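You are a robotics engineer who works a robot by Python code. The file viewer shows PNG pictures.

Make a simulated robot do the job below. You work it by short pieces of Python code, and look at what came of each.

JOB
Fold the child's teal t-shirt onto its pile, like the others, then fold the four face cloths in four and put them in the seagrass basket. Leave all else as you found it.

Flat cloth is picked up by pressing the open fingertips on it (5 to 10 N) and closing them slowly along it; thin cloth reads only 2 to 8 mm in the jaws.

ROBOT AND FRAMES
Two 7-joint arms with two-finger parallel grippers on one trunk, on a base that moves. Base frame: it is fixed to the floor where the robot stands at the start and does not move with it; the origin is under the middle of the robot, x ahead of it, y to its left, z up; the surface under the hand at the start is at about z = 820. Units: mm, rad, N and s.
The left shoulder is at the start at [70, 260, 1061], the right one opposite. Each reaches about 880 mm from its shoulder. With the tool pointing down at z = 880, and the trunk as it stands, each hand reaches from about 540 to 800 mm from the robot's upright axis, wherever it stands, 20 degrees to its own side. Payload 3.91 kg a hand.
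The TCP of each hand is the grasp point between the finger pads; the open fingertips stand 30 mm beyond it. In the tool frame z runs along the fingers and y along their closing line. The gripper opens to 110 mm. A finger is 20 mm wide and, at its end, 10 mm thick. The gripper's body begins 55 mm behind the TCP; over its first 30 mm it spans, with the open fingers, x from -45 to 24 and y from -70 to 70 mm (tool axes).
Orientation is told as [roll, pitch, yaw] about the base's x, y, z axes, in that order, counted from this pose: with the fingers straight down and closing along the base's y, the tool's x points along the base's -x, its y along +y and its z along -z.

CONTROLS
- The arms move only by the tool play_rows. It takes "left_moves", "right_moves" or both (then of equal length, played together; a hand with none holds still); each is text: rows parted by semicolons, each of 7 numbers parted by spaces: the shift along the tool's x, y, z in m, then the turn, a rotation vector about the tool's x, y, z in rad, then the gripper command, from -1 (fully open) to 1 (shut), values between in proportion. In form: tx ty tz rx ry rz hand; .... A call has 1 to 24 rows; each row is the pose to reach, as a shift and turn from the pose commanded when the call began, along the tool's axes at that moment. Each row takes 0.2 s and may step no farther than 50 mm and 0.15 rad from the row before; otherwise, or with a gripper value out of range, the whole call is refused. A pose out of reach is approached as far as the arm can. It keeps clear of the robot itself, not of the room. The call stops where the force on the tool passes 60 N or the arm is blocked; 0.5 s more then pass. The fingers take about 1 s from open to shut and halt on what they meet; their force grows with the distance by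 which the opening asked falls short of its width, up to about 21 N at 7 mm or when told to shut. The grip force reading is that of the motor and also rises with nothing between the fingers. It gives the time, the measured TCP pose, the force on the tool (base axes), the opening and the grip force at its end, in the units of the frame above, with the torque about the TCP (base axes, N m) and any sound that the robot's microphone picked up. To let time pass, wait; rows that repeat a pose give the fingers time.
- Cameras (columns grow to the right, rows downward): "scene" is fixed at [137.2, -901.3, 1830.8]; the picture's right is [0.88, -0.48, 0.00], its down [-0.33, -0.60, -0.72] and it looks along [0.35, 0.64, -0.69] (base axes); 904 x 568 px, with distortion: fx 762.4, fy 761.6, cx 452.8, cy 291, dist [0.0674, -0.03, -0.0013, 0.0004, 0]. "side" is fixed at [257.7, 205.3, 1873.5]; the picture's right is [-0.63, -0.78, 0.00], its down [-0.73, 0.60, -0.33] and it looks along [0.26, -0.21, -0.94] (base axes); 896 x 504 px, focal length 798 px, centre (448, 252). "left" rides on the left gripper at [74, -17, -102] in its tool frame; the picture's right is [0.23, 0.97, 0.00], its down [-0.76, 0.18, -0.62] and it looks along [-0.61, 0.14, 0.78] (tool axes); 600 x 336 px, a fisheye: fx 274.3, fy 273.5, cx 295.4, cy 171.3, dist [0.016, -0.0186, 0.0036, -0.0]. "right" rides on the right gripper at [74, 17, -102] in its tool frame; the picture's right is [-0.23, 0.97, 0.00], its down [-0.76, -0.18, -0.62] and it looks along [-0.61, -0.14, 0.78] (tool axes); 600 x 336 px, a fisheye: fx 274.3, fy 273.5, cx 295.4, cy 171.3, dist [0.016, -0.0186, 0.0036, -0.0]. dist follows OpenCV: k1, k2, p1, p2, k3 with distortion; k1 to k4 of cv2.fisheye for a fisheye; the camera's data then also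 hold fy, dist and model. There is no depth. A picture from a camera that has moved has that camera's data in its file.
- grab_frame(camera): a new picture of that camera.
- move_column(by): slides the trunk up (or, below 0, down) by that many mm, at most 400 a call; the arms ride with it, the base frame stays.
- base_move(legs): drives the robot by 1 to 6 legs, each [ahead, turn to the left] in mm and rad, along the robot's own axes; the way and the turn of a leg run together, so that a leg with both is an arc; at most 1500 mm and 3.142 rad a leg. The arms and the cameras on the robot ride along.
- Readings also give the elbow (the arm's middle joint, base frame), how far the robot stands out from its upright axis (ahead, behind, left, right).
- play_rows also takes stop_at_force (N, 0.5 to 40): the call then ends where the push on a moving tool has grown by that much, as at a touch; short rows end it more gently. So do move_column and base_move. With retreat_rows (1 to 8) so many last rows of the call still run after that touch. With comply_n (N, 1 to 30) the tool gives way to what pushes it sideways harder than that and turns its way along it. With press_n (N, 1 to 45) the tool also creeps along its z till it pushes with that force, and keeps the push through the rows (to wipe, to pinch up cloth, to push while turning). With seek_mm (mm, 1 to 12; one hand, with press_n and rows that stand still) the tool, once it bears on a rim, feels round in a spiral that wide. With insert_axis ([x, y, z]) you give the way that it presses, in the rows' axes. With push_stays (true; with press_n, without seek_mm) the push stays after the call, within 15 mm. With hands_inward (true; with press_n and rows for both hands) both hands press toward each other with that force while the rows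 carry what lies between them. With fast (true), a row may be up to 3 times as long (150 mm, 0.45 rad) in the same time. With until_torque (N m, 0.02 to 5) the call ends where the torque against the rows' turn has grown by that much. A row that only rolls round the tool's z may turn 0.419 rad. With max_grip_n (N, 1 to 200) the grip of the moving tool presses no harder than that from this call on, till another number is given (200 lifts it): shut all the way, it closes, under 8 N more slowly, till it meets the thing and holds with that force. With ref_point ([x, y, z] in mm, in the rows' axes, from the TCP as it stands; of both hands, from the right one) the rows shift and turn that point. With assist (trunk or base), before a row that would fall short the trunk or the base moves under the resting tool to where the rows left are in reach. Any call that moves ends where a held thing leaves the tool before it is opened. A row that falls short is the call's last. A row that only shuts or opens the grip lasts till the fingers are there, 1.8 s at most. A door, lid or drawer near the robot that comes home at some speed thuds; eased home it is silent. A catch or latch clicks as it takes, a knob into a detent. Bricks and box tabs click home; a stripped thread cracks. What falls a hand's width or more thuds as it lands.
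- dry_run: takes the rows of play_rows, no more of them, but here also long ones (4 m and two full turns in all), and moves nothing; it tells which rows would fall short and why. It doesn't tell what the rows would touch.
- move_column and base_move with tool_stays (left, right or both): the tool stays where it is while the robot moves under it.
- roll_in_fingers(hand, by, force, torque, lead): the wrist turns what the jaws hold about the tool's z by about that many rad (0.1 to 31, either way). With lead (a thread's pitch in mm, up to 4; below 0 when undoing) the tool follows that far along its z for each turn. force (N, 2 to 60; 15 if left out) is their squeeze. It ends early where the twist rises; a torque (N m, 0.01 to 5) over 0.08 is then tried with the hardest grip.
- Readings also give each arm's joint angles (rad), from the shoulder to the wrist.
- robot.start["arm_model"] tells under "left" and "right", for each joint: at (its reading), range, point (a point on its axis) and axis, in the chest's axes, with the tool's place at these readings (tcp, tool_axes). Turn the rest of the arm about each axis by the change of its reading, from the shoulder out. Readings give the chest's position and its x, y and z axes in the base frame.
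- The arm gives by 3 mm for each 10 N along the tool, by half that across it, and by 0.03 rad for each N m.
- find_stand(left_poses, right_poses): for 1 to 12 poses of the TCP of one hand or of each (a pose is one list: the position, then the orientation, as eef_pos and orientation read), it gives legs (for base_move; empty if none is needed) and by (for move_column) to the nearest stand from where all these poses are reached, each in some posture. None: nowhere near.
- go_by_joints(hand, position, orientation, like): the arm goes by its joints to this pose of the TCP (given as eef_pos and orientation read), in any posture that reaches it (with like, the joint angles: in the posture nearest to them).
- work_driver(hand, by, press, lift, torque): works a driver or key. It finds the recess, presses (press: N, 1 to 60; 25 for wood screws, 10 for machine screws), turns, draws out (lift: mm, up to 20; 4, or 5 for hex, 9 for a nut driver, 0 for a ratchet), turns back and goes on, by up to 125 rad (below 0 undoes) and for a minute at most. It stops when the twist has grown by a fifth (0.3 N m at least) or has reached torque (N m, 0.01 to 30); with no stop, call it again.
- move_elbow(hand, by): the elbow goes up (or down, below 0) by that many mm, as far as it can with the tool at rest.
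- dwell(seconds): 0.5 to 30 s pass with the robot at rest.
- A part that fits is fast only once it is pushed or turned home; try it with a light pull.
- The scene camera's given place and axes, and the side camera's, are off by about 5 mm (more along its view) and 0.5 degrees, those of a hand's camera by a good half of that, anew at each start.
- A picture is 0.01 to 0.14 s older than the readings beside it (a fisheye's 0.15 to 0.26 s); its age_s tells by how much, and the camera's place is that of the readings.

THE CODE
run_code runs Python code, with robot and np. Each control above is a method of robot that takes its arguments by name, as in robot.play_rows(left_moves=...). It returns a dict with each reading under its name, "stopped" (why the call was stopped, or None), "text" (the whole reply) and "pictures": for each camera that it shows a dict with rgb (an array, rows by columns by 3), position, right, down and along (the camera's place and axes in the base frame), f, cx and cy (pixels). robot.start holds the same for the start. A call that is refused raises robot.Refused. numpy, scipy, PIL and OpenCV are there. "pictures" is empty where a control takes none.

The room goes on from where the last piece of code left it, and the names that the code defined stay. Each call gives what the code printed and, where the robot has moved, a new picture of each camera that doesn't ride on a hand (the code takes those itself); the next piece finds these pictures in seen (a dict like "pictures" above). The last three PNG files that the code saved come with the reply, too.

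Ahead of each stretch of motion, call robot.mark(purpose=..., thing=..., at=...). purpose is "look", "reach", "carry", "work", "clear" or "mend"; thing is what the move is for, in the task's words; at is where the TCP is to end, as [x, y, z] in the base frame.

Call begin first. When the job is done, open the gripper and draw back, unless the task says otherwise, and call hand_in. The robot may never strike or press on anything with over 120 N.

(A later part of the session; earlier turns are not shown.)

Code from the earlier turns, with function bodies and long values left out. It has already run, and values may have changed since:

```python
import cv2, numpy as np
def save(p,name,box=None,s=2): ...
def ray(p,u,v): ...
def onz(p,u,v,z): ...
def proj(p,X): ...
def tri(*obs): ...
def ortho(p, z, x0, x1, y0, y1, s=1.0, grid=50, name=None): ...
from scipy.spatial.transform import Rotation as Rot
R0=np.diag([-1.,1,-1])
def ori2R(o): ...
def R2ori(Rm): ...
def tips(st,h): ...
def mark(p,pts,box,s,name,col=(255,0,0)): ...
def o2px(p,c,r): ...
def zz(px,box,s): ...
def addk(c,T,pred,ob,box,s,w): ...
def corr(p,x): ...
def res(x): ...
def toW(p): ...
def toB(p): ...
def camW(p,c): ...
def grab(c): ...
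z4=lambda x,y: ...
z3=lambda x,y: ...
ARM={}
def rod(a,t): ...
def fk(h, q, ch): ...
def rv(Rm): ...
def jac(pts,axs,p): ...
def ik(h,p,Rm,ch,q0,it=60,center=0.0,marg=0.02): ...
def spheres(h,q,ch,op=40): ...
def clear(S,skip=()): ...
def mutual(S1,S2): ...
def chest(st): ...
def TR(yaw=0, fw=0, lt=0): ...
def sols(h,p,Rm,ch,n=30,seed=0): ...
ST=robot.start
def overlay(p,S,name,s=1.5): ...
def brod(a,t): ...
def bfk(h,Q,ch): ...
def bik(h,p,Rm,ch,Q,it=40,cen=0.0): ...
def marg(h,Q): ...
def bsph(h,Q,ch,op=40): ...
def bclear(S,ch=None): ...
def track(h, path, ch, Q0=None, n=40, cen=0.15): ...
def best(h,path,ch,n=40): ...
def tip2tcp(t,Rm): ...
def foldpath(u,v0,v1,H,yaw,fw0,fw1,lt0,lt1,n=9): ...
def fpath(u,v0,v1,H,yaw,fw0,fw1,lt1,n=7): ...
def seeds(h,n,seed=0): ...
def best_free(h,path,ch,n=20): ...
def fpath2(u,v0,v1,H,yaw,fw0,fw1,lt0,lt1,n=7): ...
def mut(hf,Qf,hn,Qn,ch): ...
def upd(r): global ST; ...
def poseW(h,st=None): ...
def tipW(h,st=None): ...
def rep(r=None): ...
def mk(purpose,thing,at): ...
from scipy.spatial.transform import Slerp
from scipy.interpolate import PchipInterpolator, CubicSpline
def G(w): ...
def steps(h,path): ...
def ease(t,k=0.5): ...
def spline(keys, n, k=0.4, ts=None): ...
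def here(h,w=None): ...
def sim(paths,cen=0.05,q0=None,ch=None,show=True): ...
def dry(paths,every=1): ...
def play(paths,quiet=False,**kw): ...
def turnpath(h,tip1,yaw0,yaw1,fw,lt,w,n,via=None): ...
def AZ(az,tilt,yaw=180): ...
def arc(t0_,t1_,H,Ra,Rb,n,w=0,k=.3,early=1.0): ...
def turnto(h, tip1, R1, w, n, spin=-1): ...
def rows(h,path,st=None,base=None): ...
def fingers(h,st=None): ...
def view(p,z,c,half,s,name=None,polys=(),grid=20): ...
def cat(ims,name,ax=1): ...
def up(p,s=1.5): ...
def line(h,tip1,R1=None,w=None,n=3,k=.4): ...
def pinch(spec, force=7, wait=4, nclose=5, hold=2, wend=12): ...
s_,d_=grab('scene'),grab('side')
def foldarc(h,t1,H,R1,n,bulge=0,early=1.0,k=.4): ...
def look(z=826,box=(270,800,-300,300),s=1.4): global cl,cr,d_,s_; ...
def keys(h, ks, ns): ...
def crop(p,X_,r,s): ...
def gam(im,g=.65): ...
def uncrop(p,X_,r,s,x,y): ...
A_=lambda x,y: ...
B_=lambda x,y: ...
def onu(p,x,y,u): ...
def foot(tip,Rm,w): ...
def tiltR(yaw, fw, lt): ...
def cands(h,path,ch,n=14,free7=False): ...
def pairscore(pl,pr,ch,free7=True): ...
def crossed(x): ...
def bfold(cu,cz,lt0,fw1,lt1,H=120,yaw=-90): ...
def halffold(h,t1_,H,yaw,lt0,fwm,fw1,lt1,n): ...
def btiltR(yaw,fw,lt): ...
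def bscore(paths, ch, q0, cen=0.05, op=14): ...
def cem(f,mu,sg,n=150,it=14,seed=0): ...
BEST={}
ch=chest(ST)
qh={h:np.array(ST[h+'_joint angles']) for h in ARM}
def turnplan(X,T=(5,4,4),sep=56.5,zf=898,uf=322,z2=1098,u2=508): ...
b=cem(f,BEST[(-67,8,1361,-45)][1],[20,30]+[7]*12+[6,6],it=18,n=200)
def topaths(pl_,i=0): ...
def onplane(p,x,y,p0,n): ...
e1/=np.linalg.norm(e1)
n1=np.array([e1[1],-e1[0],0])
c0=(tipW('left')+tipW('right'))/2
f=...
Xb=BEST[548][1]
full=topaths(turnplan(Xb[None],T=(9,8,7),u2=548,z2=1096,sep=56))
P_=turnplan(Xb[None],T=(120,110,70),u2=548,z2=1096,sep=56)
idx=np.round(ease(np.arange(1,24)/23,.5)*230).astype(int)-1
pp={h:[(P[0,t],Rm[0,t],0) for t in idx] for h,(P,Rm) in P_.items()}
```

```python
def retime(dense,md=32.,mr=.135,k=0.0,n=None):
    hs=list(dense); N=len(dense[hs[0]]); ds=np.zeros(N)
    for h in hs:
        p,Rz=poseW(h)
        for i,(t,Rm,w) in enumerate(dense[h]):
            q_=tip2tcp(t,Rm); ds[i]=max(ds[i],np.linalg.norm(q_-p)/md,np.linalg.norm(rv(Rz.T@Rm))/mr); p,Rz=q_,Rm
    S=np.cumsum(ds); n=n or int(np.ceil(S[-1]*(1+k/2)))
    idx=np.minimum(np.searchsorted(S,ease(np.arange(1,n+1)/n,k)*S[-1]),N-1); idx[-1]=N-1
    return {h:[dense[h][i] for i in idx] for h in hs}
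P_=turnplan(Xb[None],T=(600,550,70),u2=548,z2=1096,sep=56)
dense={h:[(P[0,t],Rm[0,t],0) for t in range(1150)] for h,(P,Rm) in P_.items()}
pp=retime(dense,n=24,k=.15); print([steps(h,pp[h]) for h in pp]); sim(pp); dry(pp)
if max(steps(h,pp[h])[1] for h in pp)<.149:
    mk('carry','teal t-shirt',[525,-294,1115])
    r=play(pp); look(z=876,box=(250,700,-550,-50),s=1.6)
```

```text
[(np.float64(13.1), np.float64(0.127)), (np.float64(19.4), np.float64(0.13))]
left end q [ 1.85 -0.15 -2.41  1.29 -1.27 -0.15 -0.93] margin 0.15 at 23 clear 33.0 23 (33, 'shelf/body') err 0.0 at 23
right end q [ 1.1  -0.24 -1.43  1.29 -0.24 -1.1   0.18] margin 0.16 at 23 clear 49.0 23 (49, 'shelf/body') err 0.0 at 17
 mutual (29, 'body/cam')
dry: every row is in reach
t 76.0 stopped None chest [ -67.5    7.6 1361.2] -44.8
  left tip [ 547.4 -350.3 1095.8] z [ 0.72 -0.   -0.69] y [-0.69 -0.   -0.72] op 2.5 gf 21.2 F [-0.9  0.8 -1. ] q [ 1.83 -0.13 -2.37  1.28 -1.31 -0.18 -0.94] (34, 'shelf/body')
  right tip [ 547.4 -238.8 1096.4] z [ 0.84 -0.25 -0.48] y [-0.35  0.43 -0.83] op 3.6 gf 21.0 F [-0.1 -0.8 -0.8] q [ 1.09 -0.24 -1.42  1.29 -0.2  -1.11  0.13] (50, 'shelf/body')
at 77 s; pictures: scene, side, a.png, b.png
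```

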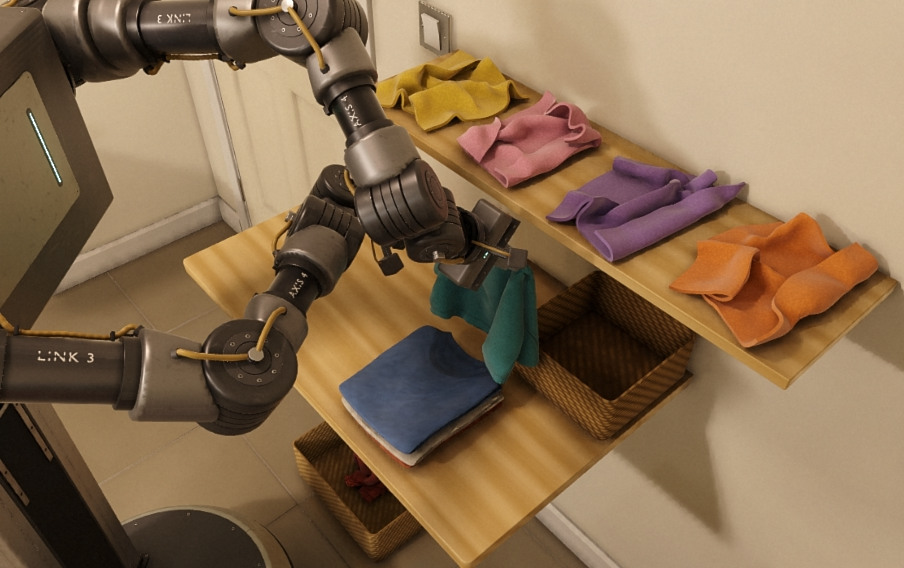

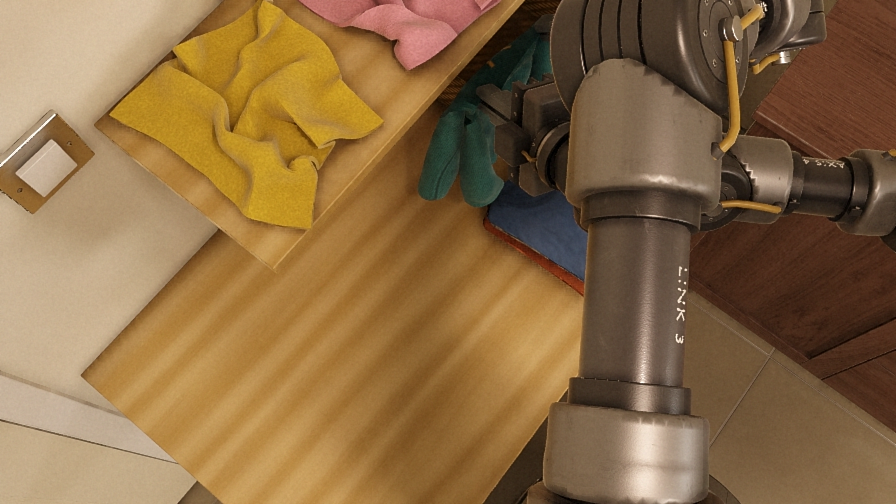

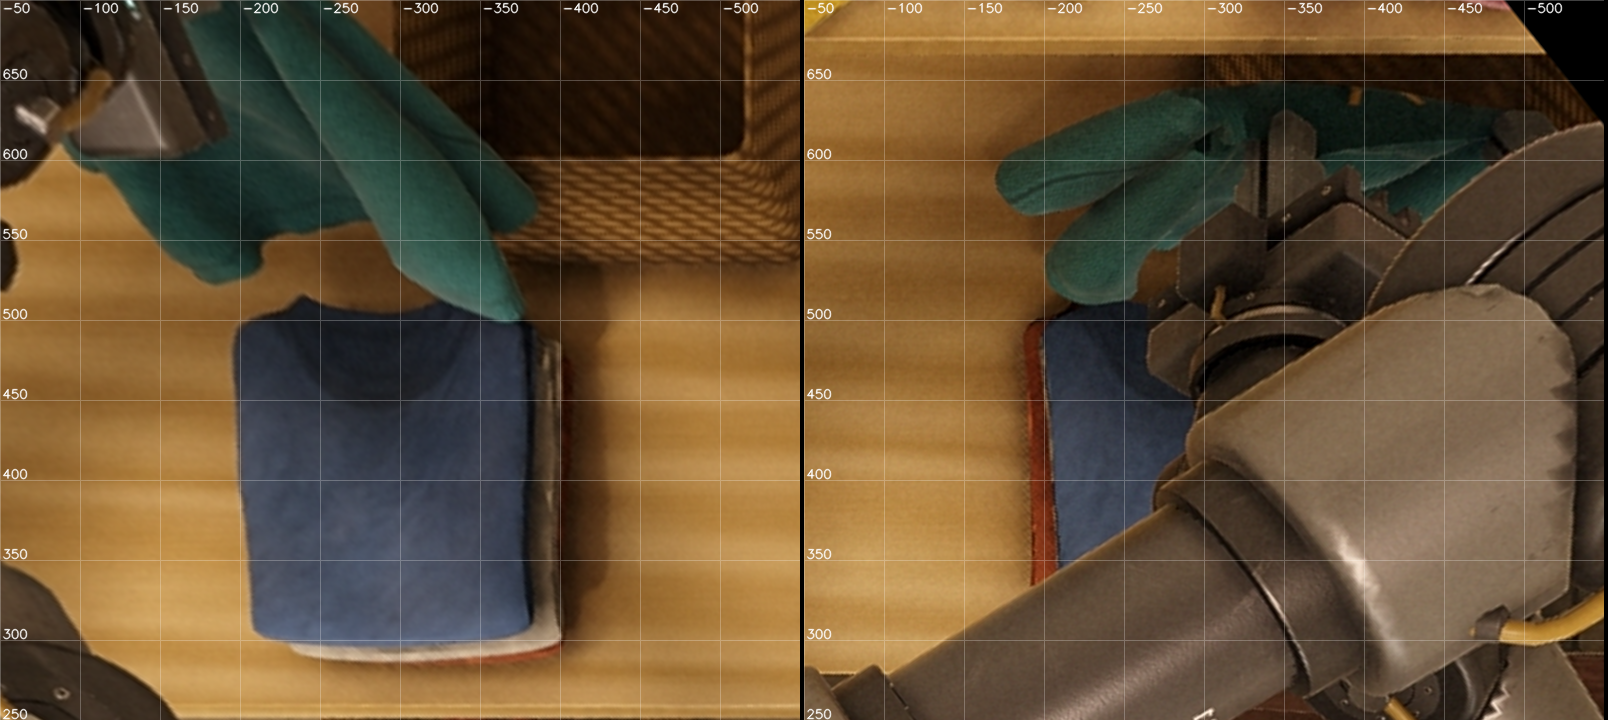

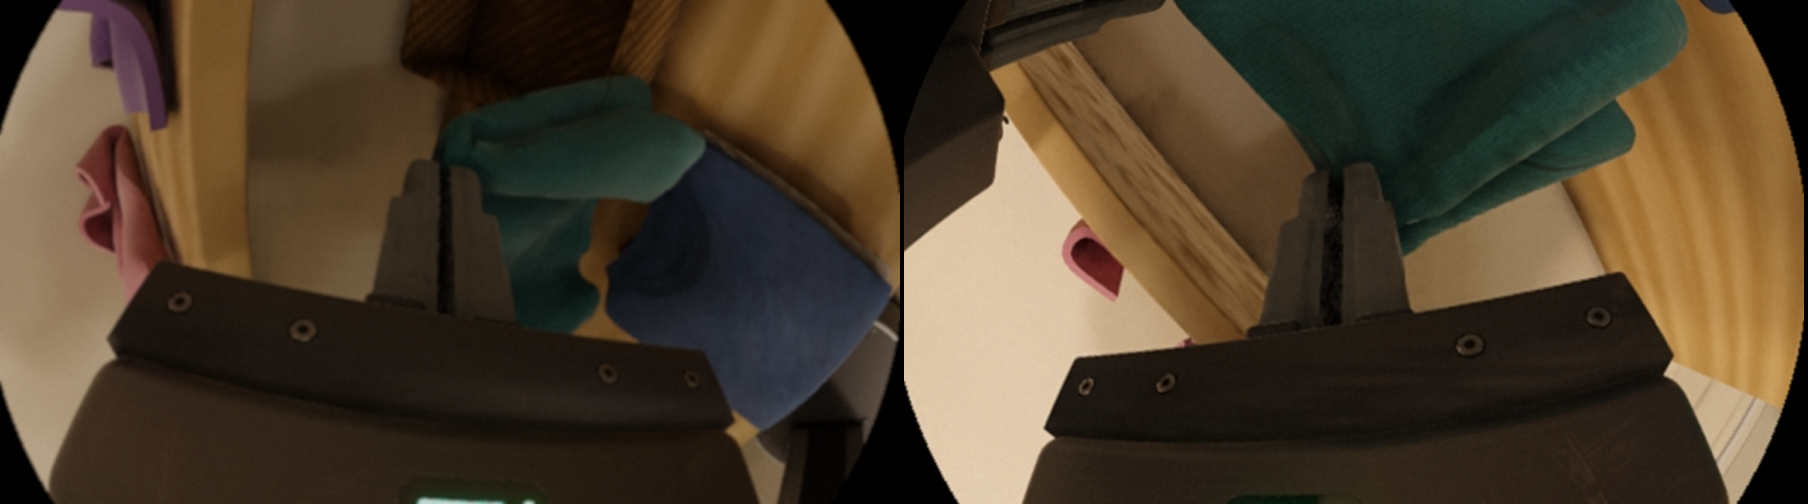

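```python
def fwlt(Rm): z=Rm[:,2]; return np.degrees(np.arctan2(z[:2],-z[2]))
RLe,RRe=tiltR(-270,24,-8),tiltR(-290,49,-26)
pts=[(547,1066),(500,1036),(420,968),(355,915),(311,897)]
dense={}
for h,v,Re in(('left',-349,RLe),('right',-238,RRe)):
    a=here(h,0); sl=Slerp([0,1],Rot.from_matrix(np.array([a[1],Re])))
    K=[a]+[(np.array([u,v,z],float),sl(s).as_matrix(),0) for (u,z),s in zip(pts,(0,.15,.55,.85,1))]
    dense[h]=spline(K,400,0,ts=[0,.1,.28,.6,.86,1])
pp=retime(dense,n=22,k=.5); print([steps(h,pp[h]) for h in pp]); sim(pp); dry(pp)
```

```text
[(np.float64(18.0), np.float64(0.029)), (np.float64(18.4), np.float64(0.026))]
left end q [ 1.46 -0.24 -2.18  1.4  -1.23 -0.38 -0.64] margin 0.14 at 6 clear 30.0 1 (30, 'shelf/body') err 0.0 at 0
right end q [ 1.04  0.01 -2.13  1.78  0.07 -1.42  0.22] margin 0.16 at 2 clear 49.0 0 (49, 'shelf/body') err 0.0 at 21
 mutual (17, 'w6/fore')
dry: every row is in reach
at 77 s; pictures: scene, side
```

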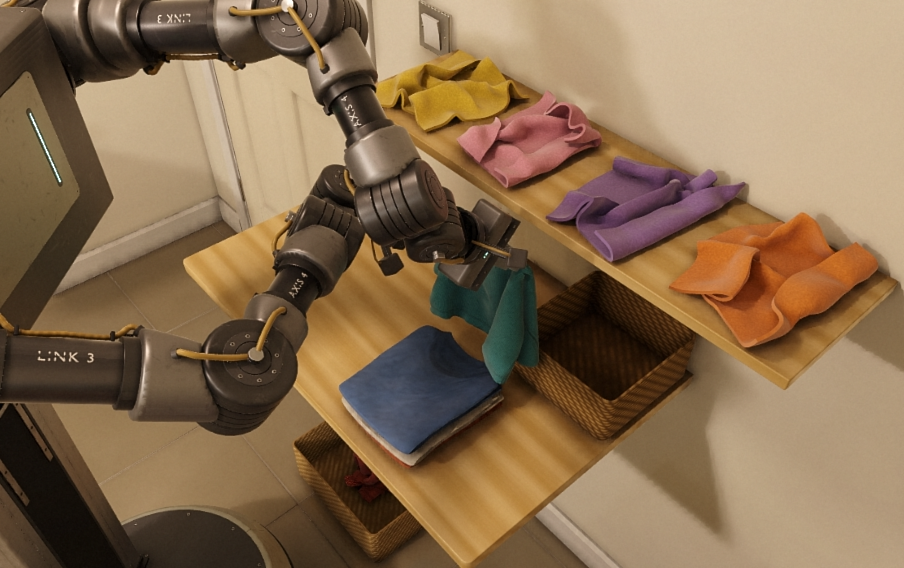

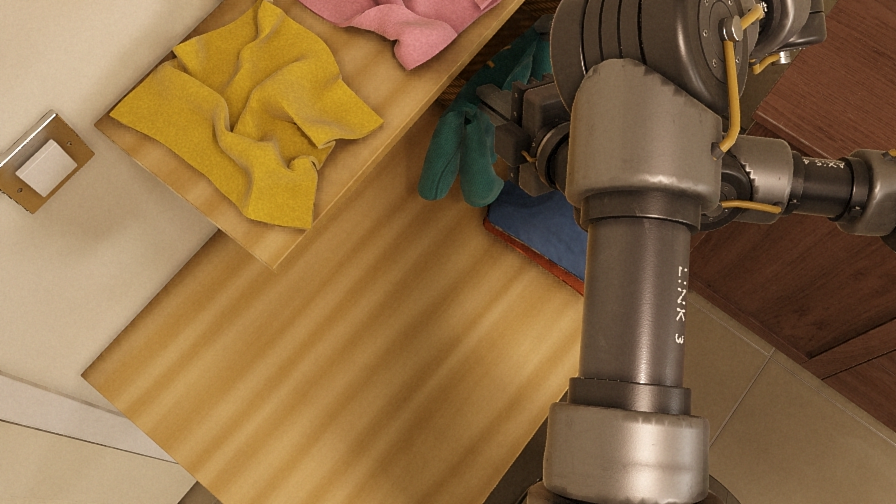

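```python
RLe,RRe=tiltR(-270,19,-6),tiltR(-295,49,-26)
pts=[(547,1066),(500,1036),(420,968),(360,918),(320,899)]
for h,v,Re in(('left',-349,RLe),('right',-238,RRe)):
    a=here(h,0); sl=Slerp([0,1],Rot.from_matrix(np.array([a[1],Re])))
    K=[a]+[(np.array([u,v,z],float),sl(s).as_matrix(),0) for (u,z),s in zip(pts,(0,.2,.6,.88,1))]
    dense[h]=spline(K,400,0,ts=[0,.1,.28,.6,.86,1])
pp=retime(dense,n=21,k=.5); sim(pp); dry(pp)
mk('carry','teal t-shirt',[305,-294,922])
r=play(pp); look(z=890,box=(250,620,-500,-100),s=2)
```

```text
left end q [ 1.48 -0.18 -2.16  1.39 -1.16 -0.29 -0.73] margin 0.16 at 0 clear 30.0 1 (30, 'shelf/body') err 0.0 at 0
right end q [ 1.02  0.01 -2.09  1.75  0.08 -1.41  0.25] margin 0.16 at 2 clear 49.0 0 (49, 'shelf/body') err 0.0 at 20
 mutual (29, 'body/cam')
dry: every row is in reach
t 81.7 stopped None chest [ -67.6    7.6 1361.4] -44.8
  left tip [ 319.5 -348.1  899.8] z [ 0.32 -0.1  -0.94] y [-0.95 -0.01 -0.32] op 2.3 gf 20.8 F [0.1 0.4 0.3] q [ 1.48 -0.18 -2.16  1.4  -1.17 -0.29 -0.73] (77, 'pile/finger')
  right tip [ 319.9 -237.7  899.6] z [ 0.72 -0.3  -0.63] y [-0.56  0.28 -0.78] op 3.6 gf 20.2 F [ 0.1 -0.5  0.2] q [ 1.02  0.01 -2.07  1.76  0.02 -1.41  0.29] (62, 'pile/finger')
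at 82 s; pictures: scene, side, a.png, b.png
```

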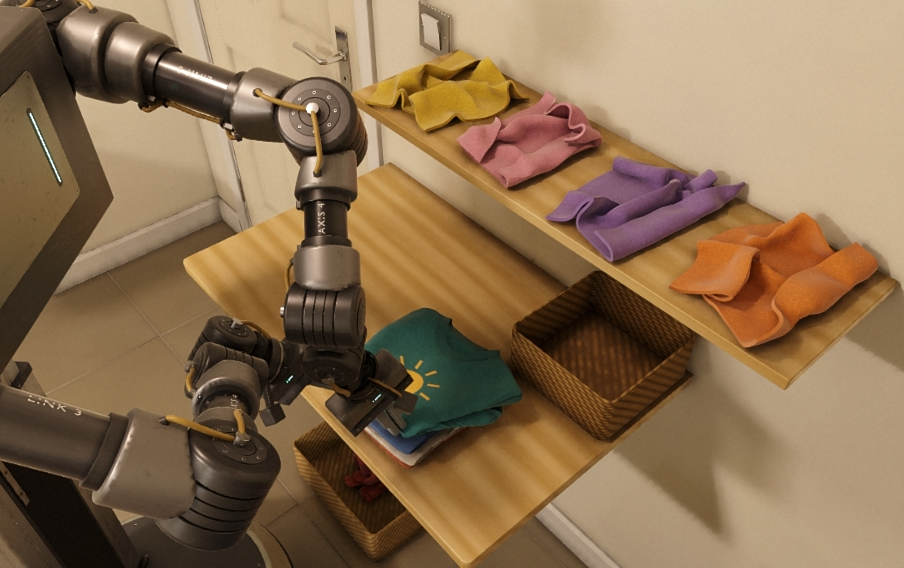

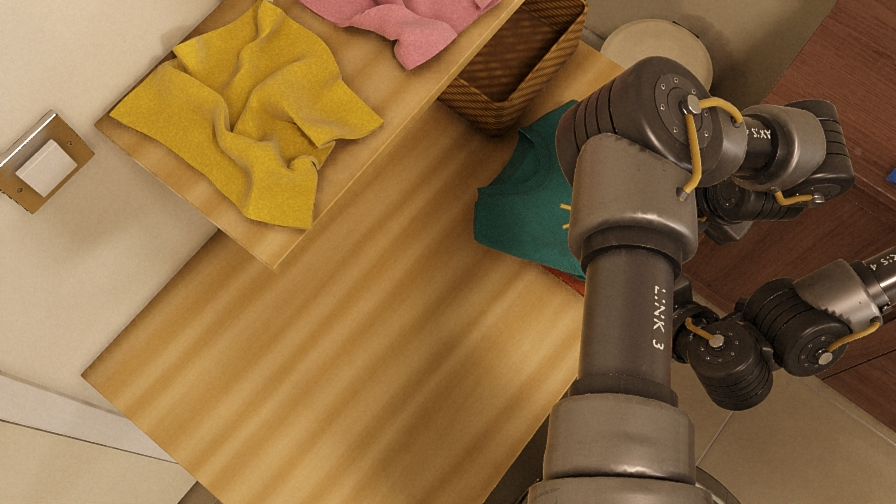

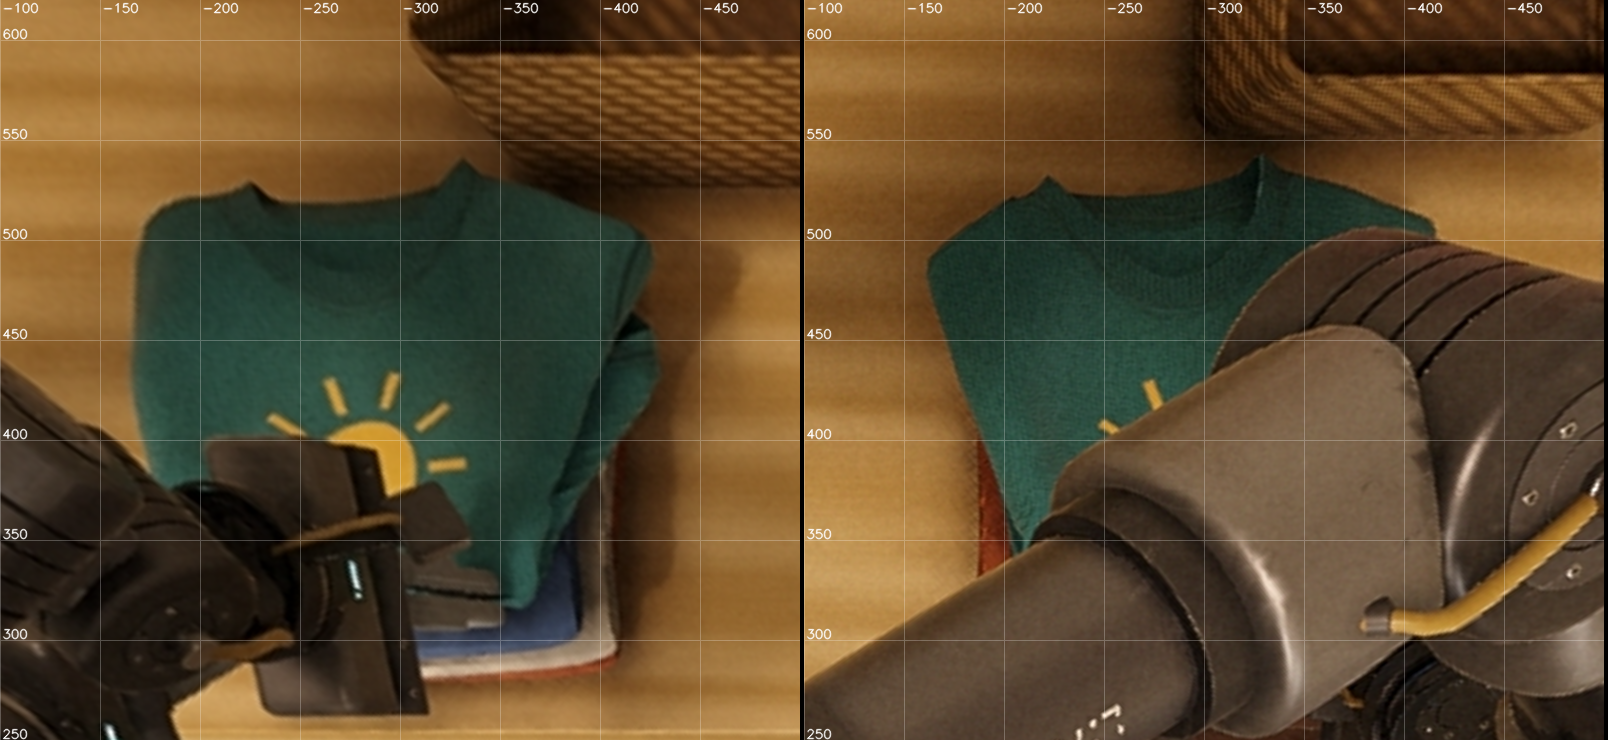

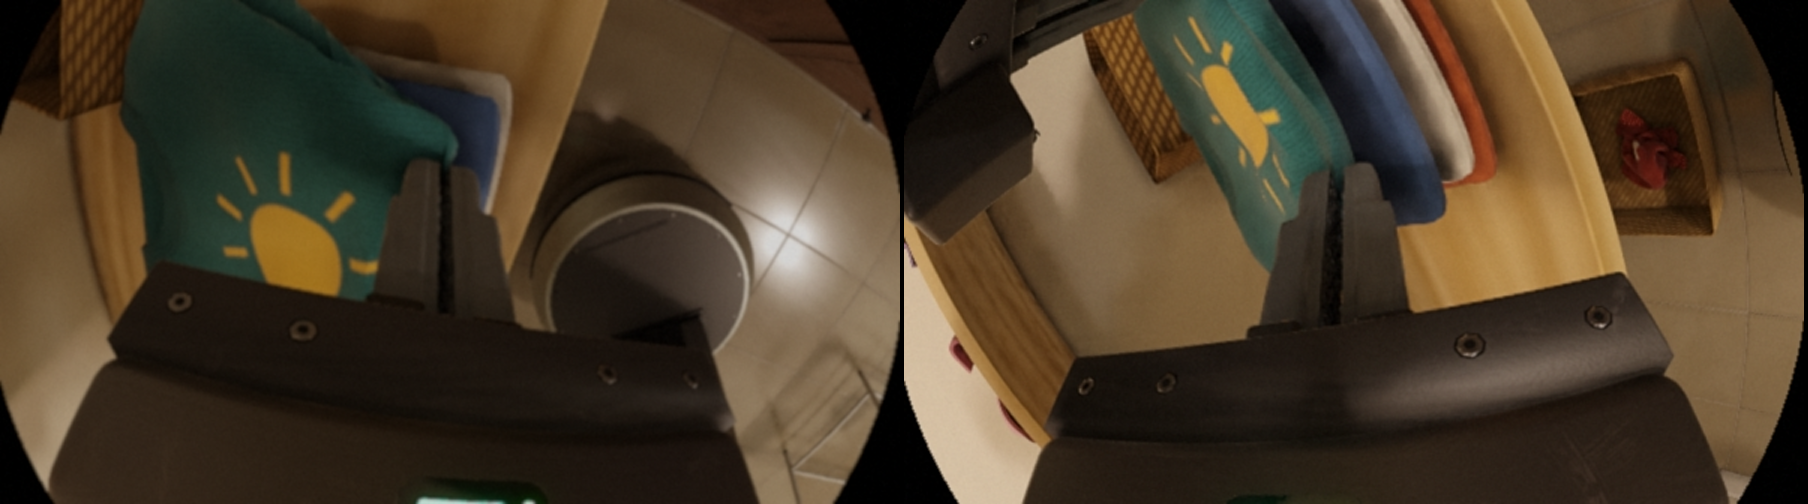

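```python
ch=chest(ST); qh={h:np.array(ST[h+'_joint angles']) for h in ARM}
def yawof(Rm):
    z=Rm[:,2]; ax=np.cross([0,0,-1],z); n=np.linalg.norm(ax); S=rod(ax/n,np.arccos(-z[2])) if n>1e-9 else np.eye(3)
    M=S.T@Rm@R0.T; return np.degrees(np.arctan2(M[1,0],M[0,0]))
def st6(h,yaw_near=None):
    y=yawof(poseW(h)[1])
    if yaw_near is not None: y+=360*np.round((yaw_near-y)/360)
    return np.r_[tipW(h),y,fwlt(poseW(h)[1])]
def K2paths(K,T):
    # K: hand -> (N,k,6) tip, yaw, fw, lt
    ts=np.r_[0,np.cumsum(T)]; out={}
    for h,k in K.items():
        Z=PchipInterpolator(ts,k,axis=1)(np.arange(1,ts[-1]+1))
        out[h]=(Z[...,:3],btiltR(Z[...,3].ravel(),Z[...,4].ravel(),Z[...,5].ravel()).reshape(len(k),-1,3,3))
    return out
print(st6('left',-270),st6('right',-295))
def plan(X,yl,yr):
    N=len(X); KL=np.zeros((N,5,6)); KR=np.zeros((N,5,6))
    KL[:,0]=st6('left',-270); KR[:,0]=st6('right',-295)
    KL[:,1]=KL[:,0]+[-42,0,-2,0,0,0]; KR[:,1]=KR[:,0]+[-42,0,-2,0,0,0]
    KL[:,2,:3]=X[:,0:3]; KR[:,2,:3]=X[:,3:6]
    KL[:,2,3]=(-270+yl)/2; KR[:,2,3]=(-295+yr)/2; KL[:,2,4:]=X[:,6:8]; KR[:,2,4:]=X[:,8:10]
    KL[:,3,:3]=[262,-236,905]; KR[:,3,:3]=[262,-352,905]; KL[:,4,:3]=[290,-238,880]; KR[:,4,:3]=[290,-350,880]
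    for j in(3,4):
        KL[:,j,3]=yl+X[:,14]; KR[:,j,3]=yr+X[:,15]; KL[:,j,4:]=X[:,10:12]; KR[:,j,4:]=X[:,12:14]
    return {'left':KL,'right':KR}
for yl,yr in((-270,-90),(-90,-90),(-270,-270),(-90,-270)):
    def f(Xs):
        s,_=bscore(K2paths(plan(Xs,yl,yr),(1,5,5,2)),ch,qh,op=40)
        return np.minimum(s,.25).min(1)+.1*np.minimum(s,.5).mean(1)-np.abs(Xs[:,14:]).sum(1)/600-np.maximum(42-Xs[:,[10,12]],0).sum(1)/50-np.maximum(np.abs(Xs[:,[11,13]])-45,0).sum(1)/100-np.maximum(945-Xs[:,2],0)/200,s
    bb=cem(f,[330,-290,970,200,-290,920,25,-25,50,-15,45,-35,50,0,0,0],[25,25,20,25,25,20]+[10]*8+[8,8],it=14); print(yl,yr,round(bb[0],2),bb[1].round(),bb[2]); BEST[yl,yr]=bb
```

```text
[ 319.47 -348.06  899.85 -270.2    18.89   -5.88] [ 319.92 -237.74  899.63 -295.02   48.71  -25.6 ]
-270 -90 0.22 [ 367. -308.  964.  240. -290.  917.    7.  -41.   39.  -19.   42.  -45.   45.   19.   -0.   -3.] [0.3  0.21 0.23 0.55 0.2 ]
-90 -90 0.19 [ 341. -271.  988.  235. -317.  916.    1.  -28.   37.  -19.   42.  -46.   46.    3.   -0.  -12.] [0.23 0.23 0.21 0.57 0.2 ]
-270 -270 0.23 [ 378. -317.  972.  194. -287.  912.   17.  -51.   37.   -8.   42.  -40.   60.  -12.   -0.    0.] [0.3  0.21 0.56 0.45 0.2 ]
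-90 -270 0.23 [ 363. -352.  952.  203. -294.  927.   28.  -43.   36.  -16.   43.  -44.   57.  -11.   -0.    0.] [0.3  0.28 0.61 0.42 0.2 ]
at 82 s; pictures: none, as the robot has not moved
```

```python
def mkpaths(KK,T,Wd,i=0):
    P=K2paths({h:np.array(k,float)[None] if np.ndim(k)==2 else k[i:i+1] for h,k in KK.items()},T); ts=np.r_[0,np.cumsum(T)]
    return {h:[(P[h][0][0,t],P[h][1][0,t],float(np.interp(t+1,ts,Wd[h] if isinstance(Wd,dict) else Wd))) for t in range(ts[-1])] for h in P}
a,b=st6('left',-270),st6('right',-295)
KL=[a,a+[-40,0,-1,0,0,0],a+[-56,0,8,0,0,0],[275,-345,945,-270,17,-20],[378,-312,975,-270,17,-51],[300,-245,960,-270,32,-46],[238,-232,925,-270,43,-40]]
KR=[b,b+[-40,0,-1,0,0,0],b+[-56,2,6,0,0,0],[205,-232,915,-290,46,-22],[180,-287,912,-283,40,-8],[185,-350,915,-274,52,-10],[232,-354,915,-270,58,-12]]
pp=mkpaths({'left':KL,'right':KR},(3,3,3,5,5,4),[0,0,36,40,44,50,50]); print([steps(h,pp[h]) for h in pp]); q=sim(pp); dry(pp)
SL,SR=bsph('left',q['left'],ch,45),bsph('right',q['right'],ch,45); print([mutual(x,y) for x,y in zip(SL,SR)])
```

```text
[(np.float64(31.9), np.float64(0.14)), (np.float64(24.8), np.float64(0.063))]
left end q [ 1.    0.14 -2.18  2.1   0.08 -1.96 -1.85] margin 0.01 at 17 clear 7.0 22 (91, 'shelf/elbow') err 0.0 at 17
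right end q [ 1.01  0.5  -2.24  1.98  0.8  -0.85 -0.75] margin 0.12 at 16 clear 10.0 8 (154, 'pile/finger') err 0.0 at 12
 mutual (11, 'w6/fore')
dry: left hand would fall short: row 18, 19, 20, 21, 22, 23 (row 18: joint 5, 7 at its end (1 is at the shoulder); short by 10.0 mm and 0.035 rad; no clear posture reaches the last pose from here; it does with the base -100.0 mm ahead and 0.0 to the left and the trunk moved by -150.0; with assist the robot looks for a place from which the rows are in reach)
[(33, 'w6/fore'), (26, 'w6/fore'), (21, 'w6/fore'), (16, 'w6/fore'), (12, 'w6/fore'), (11, 'w6/fore'), (20, 'w6/fore'), (37, 'w6/fore'), (37, 'body/body'), (36, 'body/body'), (50, 'body/finger'), (76, 'body/body'), (102, 'body/body'), (115, 'body/body'), (116, 'body/body'), (114, 'body/body'), (113, 'body/body'), (112, 'body/body'), (108, 'body/body'), (99, 'body/body'), (91, 'body/body'), (77, 'cam/body'), (62, 'cam/body')]
at 82 s; pictures: scene, side
```

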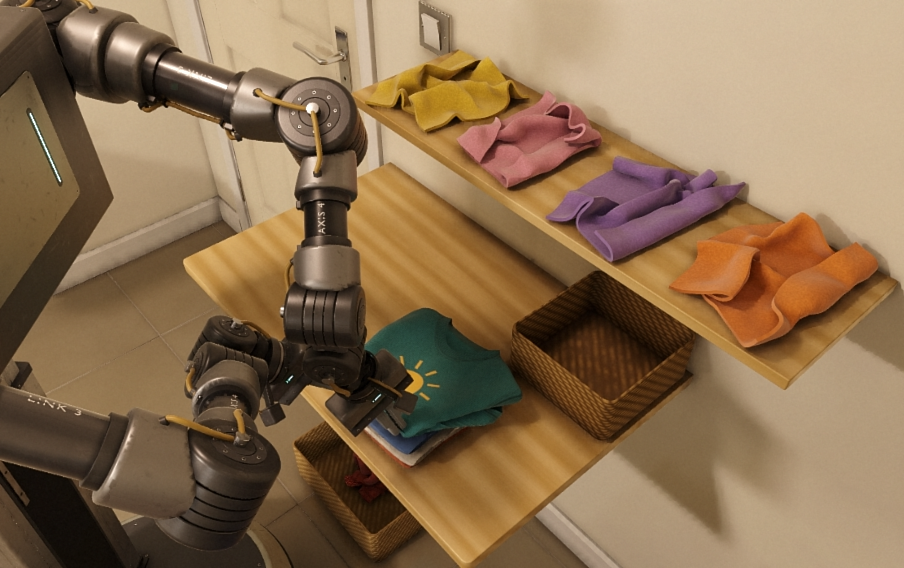

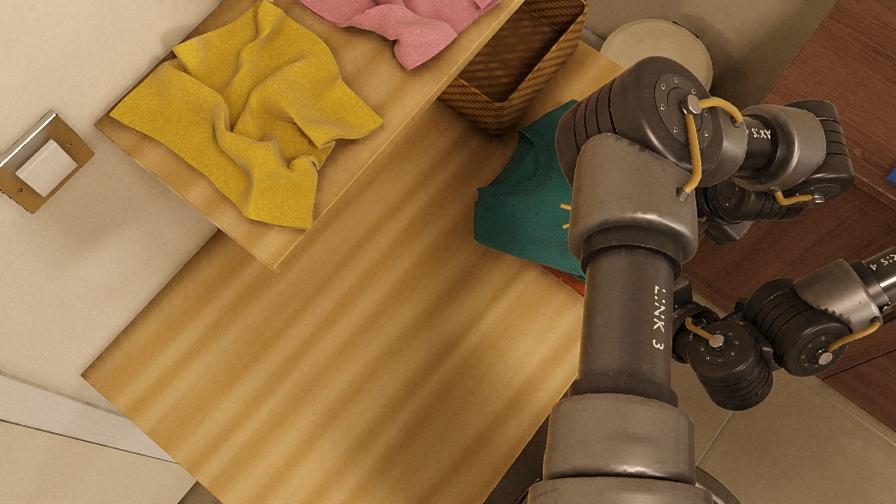

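```python
KL=[a,a+[-40,0,-1,0,-3,0],a+[-56,0,8,0,-6,0],[285,-345,950,-270,10,-12],[365,-310,975,-270,12,-36],[320,-250,960,-270,22,-36],[282,-236,935,-270,26,-34]]
KR=[b,b+[-40,0,-1,0,0,0],b+[-56,2,6,0,0,0],[215,-232,915,-290,46,-22],[195,-287,918,-283,38,-8],[215,-350,930,-274,36,0],[270,-352,935,-270,34,8]]
pp=mkpaths({'left':KL,'right':KR},(3,3,3,5,5,4),[0,0,36,40,44,46,46]); print([steps(h,pp[h]) for h in pp]); q=sim(pp); dry(pp)
SL,SR=bsph('left',q['left'],ch,45),bsph('right',q['right'],ch,45); print([mutual(x,y) for x,y in zip(SL,SR)])
p2={'left':pp['left'][1::2]+[([283,-238,880],tiltR(-270,26,-34),46),([330,-238,960],tiltR(-270,20,-30),0),([400,-238,1110],tiltR(-270,10,-26),0)],
    'right':pp['right'][1::2]+[([283,-350,880],tiltR(-270,34,8),46),([330,-350,960],tiltR(-270,25,12),0),([400,-350,1110],tiltR(-270,15,16),0)]}
dry(p2); sim(p2);
```

```text
[(np.float64(24.4), np.float64(0.111)), (np.float64(20.4), np.float64(0.052))]
left end q [ 1.52 -0.36 -2.55  2.18 -1.46 -1.01  0.5 ] margin 0.01 at 22 clear 56.0 22 (116, 'pile/finger') err 0.0 at 19
right end q [ 0.22 -0.39  0.22  1.73 -1.46 -1.45 -1.07] margin 0.01 at 15 clear -54.0 15 (156, 'pile/finger') err 32.7 at 21
 mutual (30, 'w6/fore')
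dry: every row is in reach
[(37, 'body/cam'), (33, 'w6/fore'), (31, 'w6/fore'), (30, 'w6/fore'), (30, 'w6/fore'), (33, 'w6/fore'), (45, 'body/body'), (48, 'body/body'), (53, 'body/body'), (53, 'body/body'), (56, 'body/body'), (66, 'body/body'), (78, 'body/body'), (85, 'body/body'), (82, 'body/body'), (79, 'body/body'), (78, 'body/body'), (81, 'body/body'), (83, 'body/body'), (84, 'body/body'), (82, 'cam/body'), (76, 'cam/body'), (73, 'cam/w6')]
dry: every row is in reach
left end q [ 2.04  0.47 -2.21  2.26 -0.84 -0.37 -0.71] margin 0.02 at 10 clear 68.0 10 (117, 'pile/finger') err 0.0 at 9
right end q [ 1.53 -0.03 -1.34  1.05 -1.42  0.04  0.29] margin 0.04 at 7 clear 18.0 4 (151, 'pile/finger') err 0.0 at 6
 mutual (30, 'w6/fore')
at 82 s; pictures: scene, side
```

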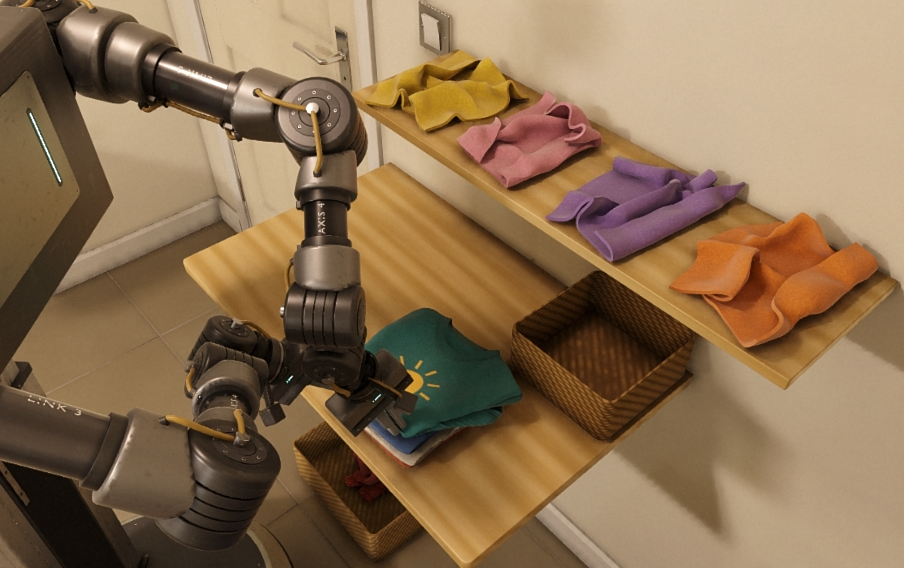

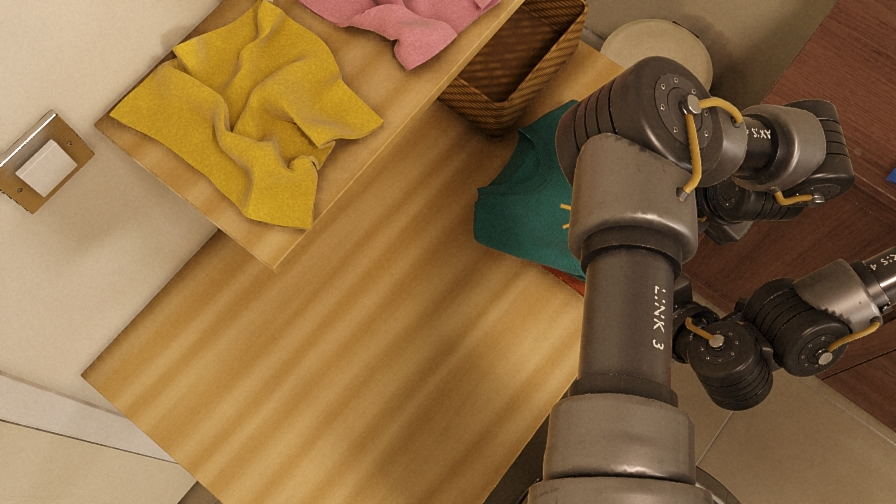

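```python
mk('mend','teal t-shirt',[300,-290,970])
r=play({h:pp[h][:14] for h in pp}); look(z=890,box=(230,600,-500,-100),s=2)
```

```text
t 86.0 stopped None chest [ -67.9    8.4 1360.1] -44.8
  left tip [ 364.6 -308.6  975.4] z [ 0.17 -0.58 -0.8 ] y [-0.98 -0.06 -0.17] op 43.4 gf 0.1 F [ 0.4 -0.4  0.6] q [ 1.52  0.41 -2.09  2.02 -0.66 -0.79 -1.03] (75, 'shelf/elbow')
  right tip [ 194.5 -286.5  918.6] z [ 0.61 -0.11 -0.78] y [-0.76  0.18 -0.62] op 43.4 gf 0.1 F [-0.1 -0.2 -0.3] q [ 0.08  0.29 -0.81  2.18 -0.33 -1.36 -0.88] (160, 'pile/finger')
at 86 s; pictures: scene, side, a.png, b.png
```

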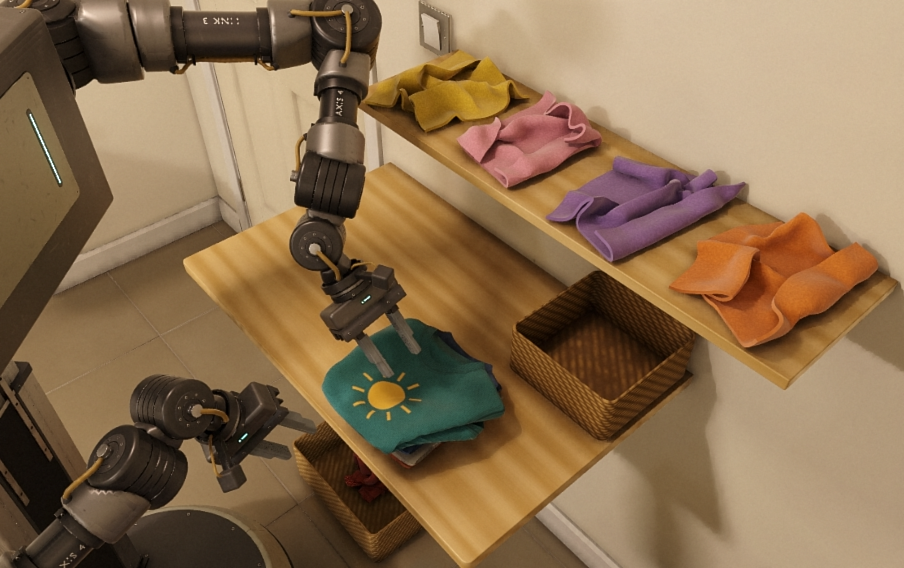

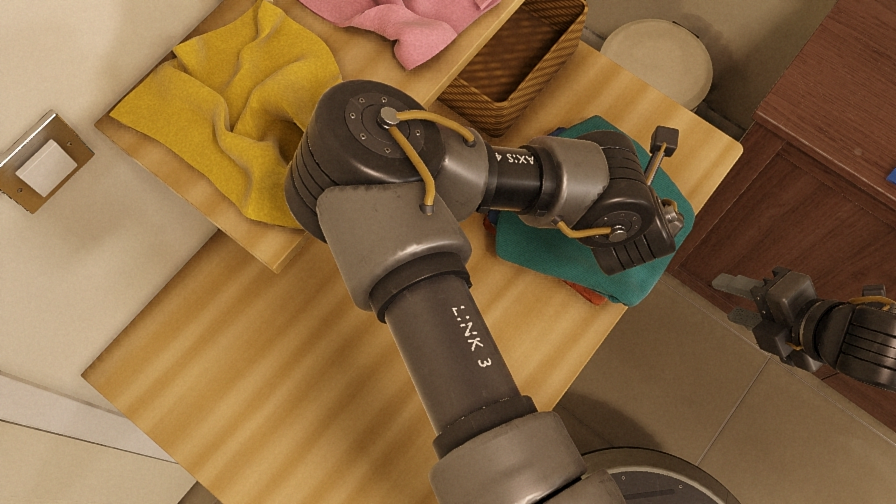

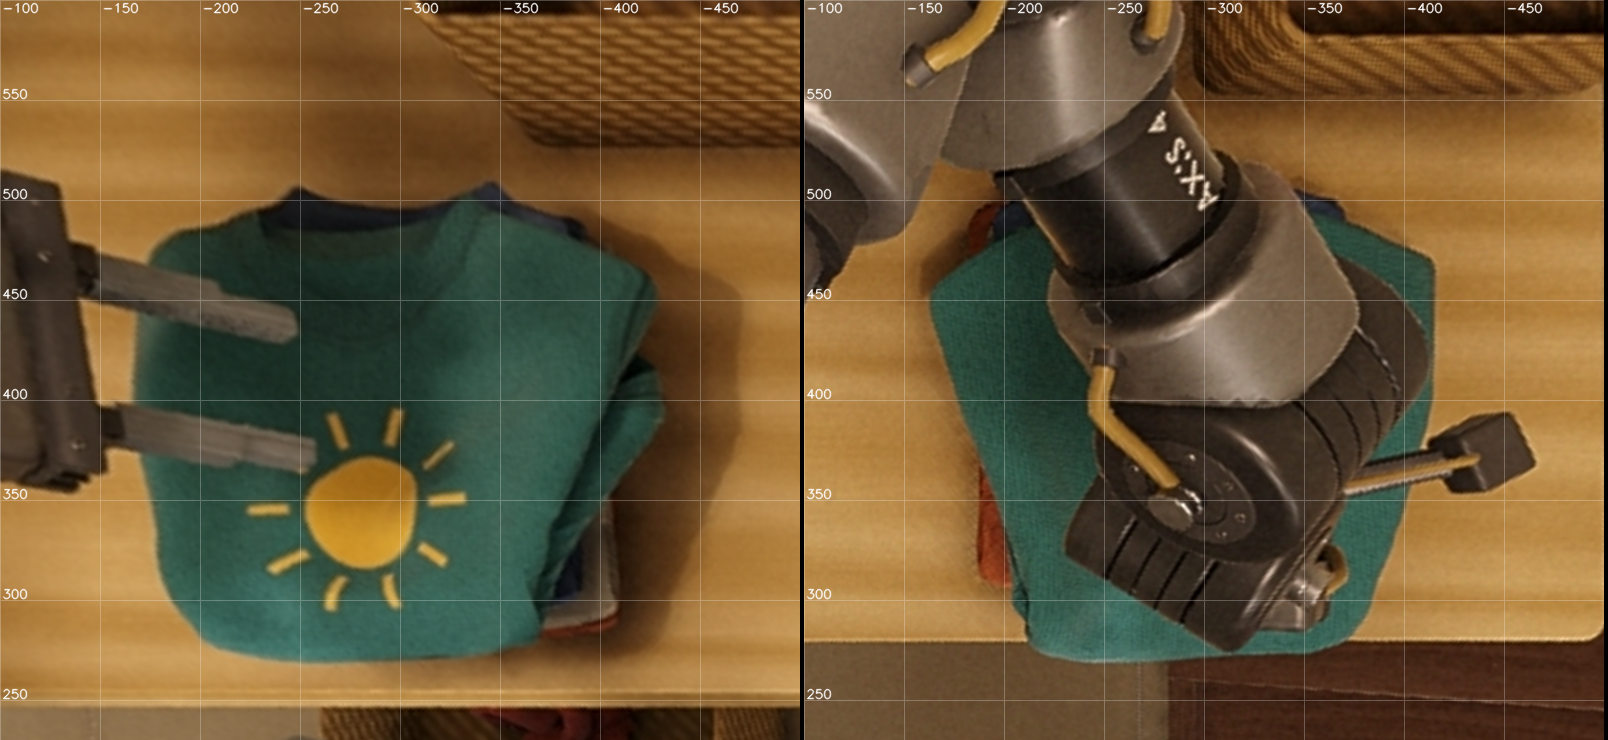

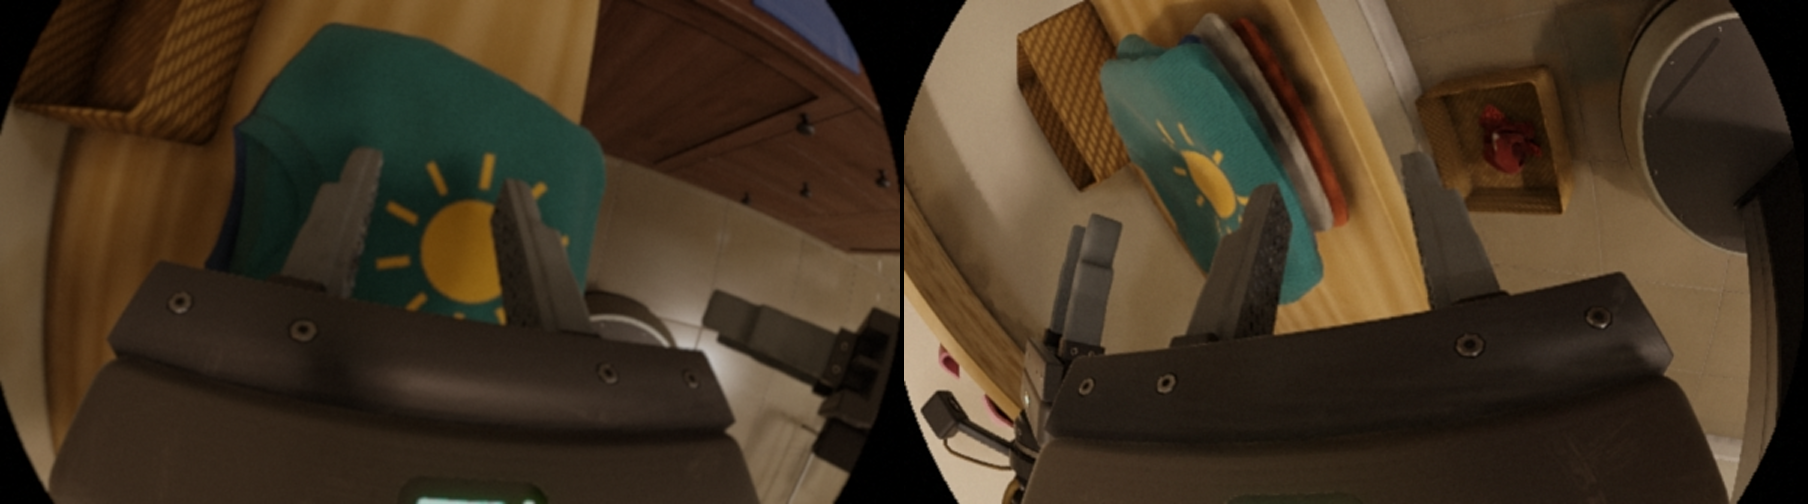

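```python
a,b=st6('left',-270),st6('right',-283); print(a,b)
KL=[a,[315,-250,958,-270,22,-36],[280,-233,920,-270,26,-34],[282,-234,878,-270,26,-34]]
KR=[b,[215,-340,920,-274,40,0],[258,-350,905,-270,40,8],[284,-348,877,-270,40,8]]
pp=mkpaths({'left':KL,'right':KR},(4,4,4),[44,48,48,48]); print([steps(h,pp[h]) for h in pp]); q=sim(pp); dry(pp)
for fr in(40,30,20):
    p2=mkpaths({'left':[KL[-1],[320,-236,980,-270,22,-32],[370,-238,1115,-270,14,-28]],'right':[KR[-1],[320,-348,980,-270,(40+fr)/2,10],[370,-350,1115,-270,fr,14]]},(6,6),[0,0,0])
    dry({h:pp[h]+p2[h] for h in pp}); sim(p2,q0={h:q[h][-1] for h in q})
```

```text
[ 364.61 -308.62  975.42 -269.89   11.88  -36.15] [ 194.49 -286.52  918.57 -282.81   38.18   -8.23]
[(np.float64(24.4), np.float64(0.048)), (np.float64(19.3), np.float64(0.048))]
left end q [ 1.35 -0.22 -2.5   2.01 -1.41 -1.13  0.22] margin 0.01 at 7 clear 56.0 7 (102, 'pile/finger') err 0.6 at 7
right end q [ 0.17 -0.11 -0.09  1.67 -1.12 -1.1  -1.09] margin 0.01 at 1 clear -54.0 1 (155, 'pile/finger') err 17.2 at 5
 mutual (71, 'cam/body')
dry: every row is in reach
dry: every row is in reach
left end q [ 2.    0.39 -2.09  2.36 -1.03 -0.49 -0.48] margin 0.05 at 0 clear 75.0 0 (75, 'pile/finger') err 0.0 at 0
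right end q [ 1.16  0.22 -0.96  1.73 -1.37 -0.51  0.37] margin 0.03 at 2 clear -24.0 0 (82, 'pile/finger') err 0.0 at 2
 mutual (68, 'cam/body')
dry: every row is in reach
left end q [ 2.    0.39 -2.09  2.36 -1.03 -0.49 -0.48] margin 0.05 at 0 clear 75.0 0 (75, 'pile/finger') err 0.0 at 0
right end q [ 1.34  0.18 -1.15  1.58 -1.38 -0.29  0.46] margin 0.04 at 3 clear -25.0 0 (83, 'pile/finger') err 0.0 at 1
 mutual (68, 'cam/body')
dry: every row is in reach
left end q [ 2.    0.39 -2.09  2.36 -1.03 -0.49 -0.48] margin 0.05 at 0 clear 75.0 0 (75, 'pile/finger') err 0.0 at 0
right end q [ 1.49  0.11 -1.31  1.4  -1.39 -0.07  0.47] margin 0.02 at 1 clear -26.0 0 (83, 'pile/finger') err 0.0 at 1
 mutual (70, 'cam/body')
at 86 s; pictures: scene, side
```

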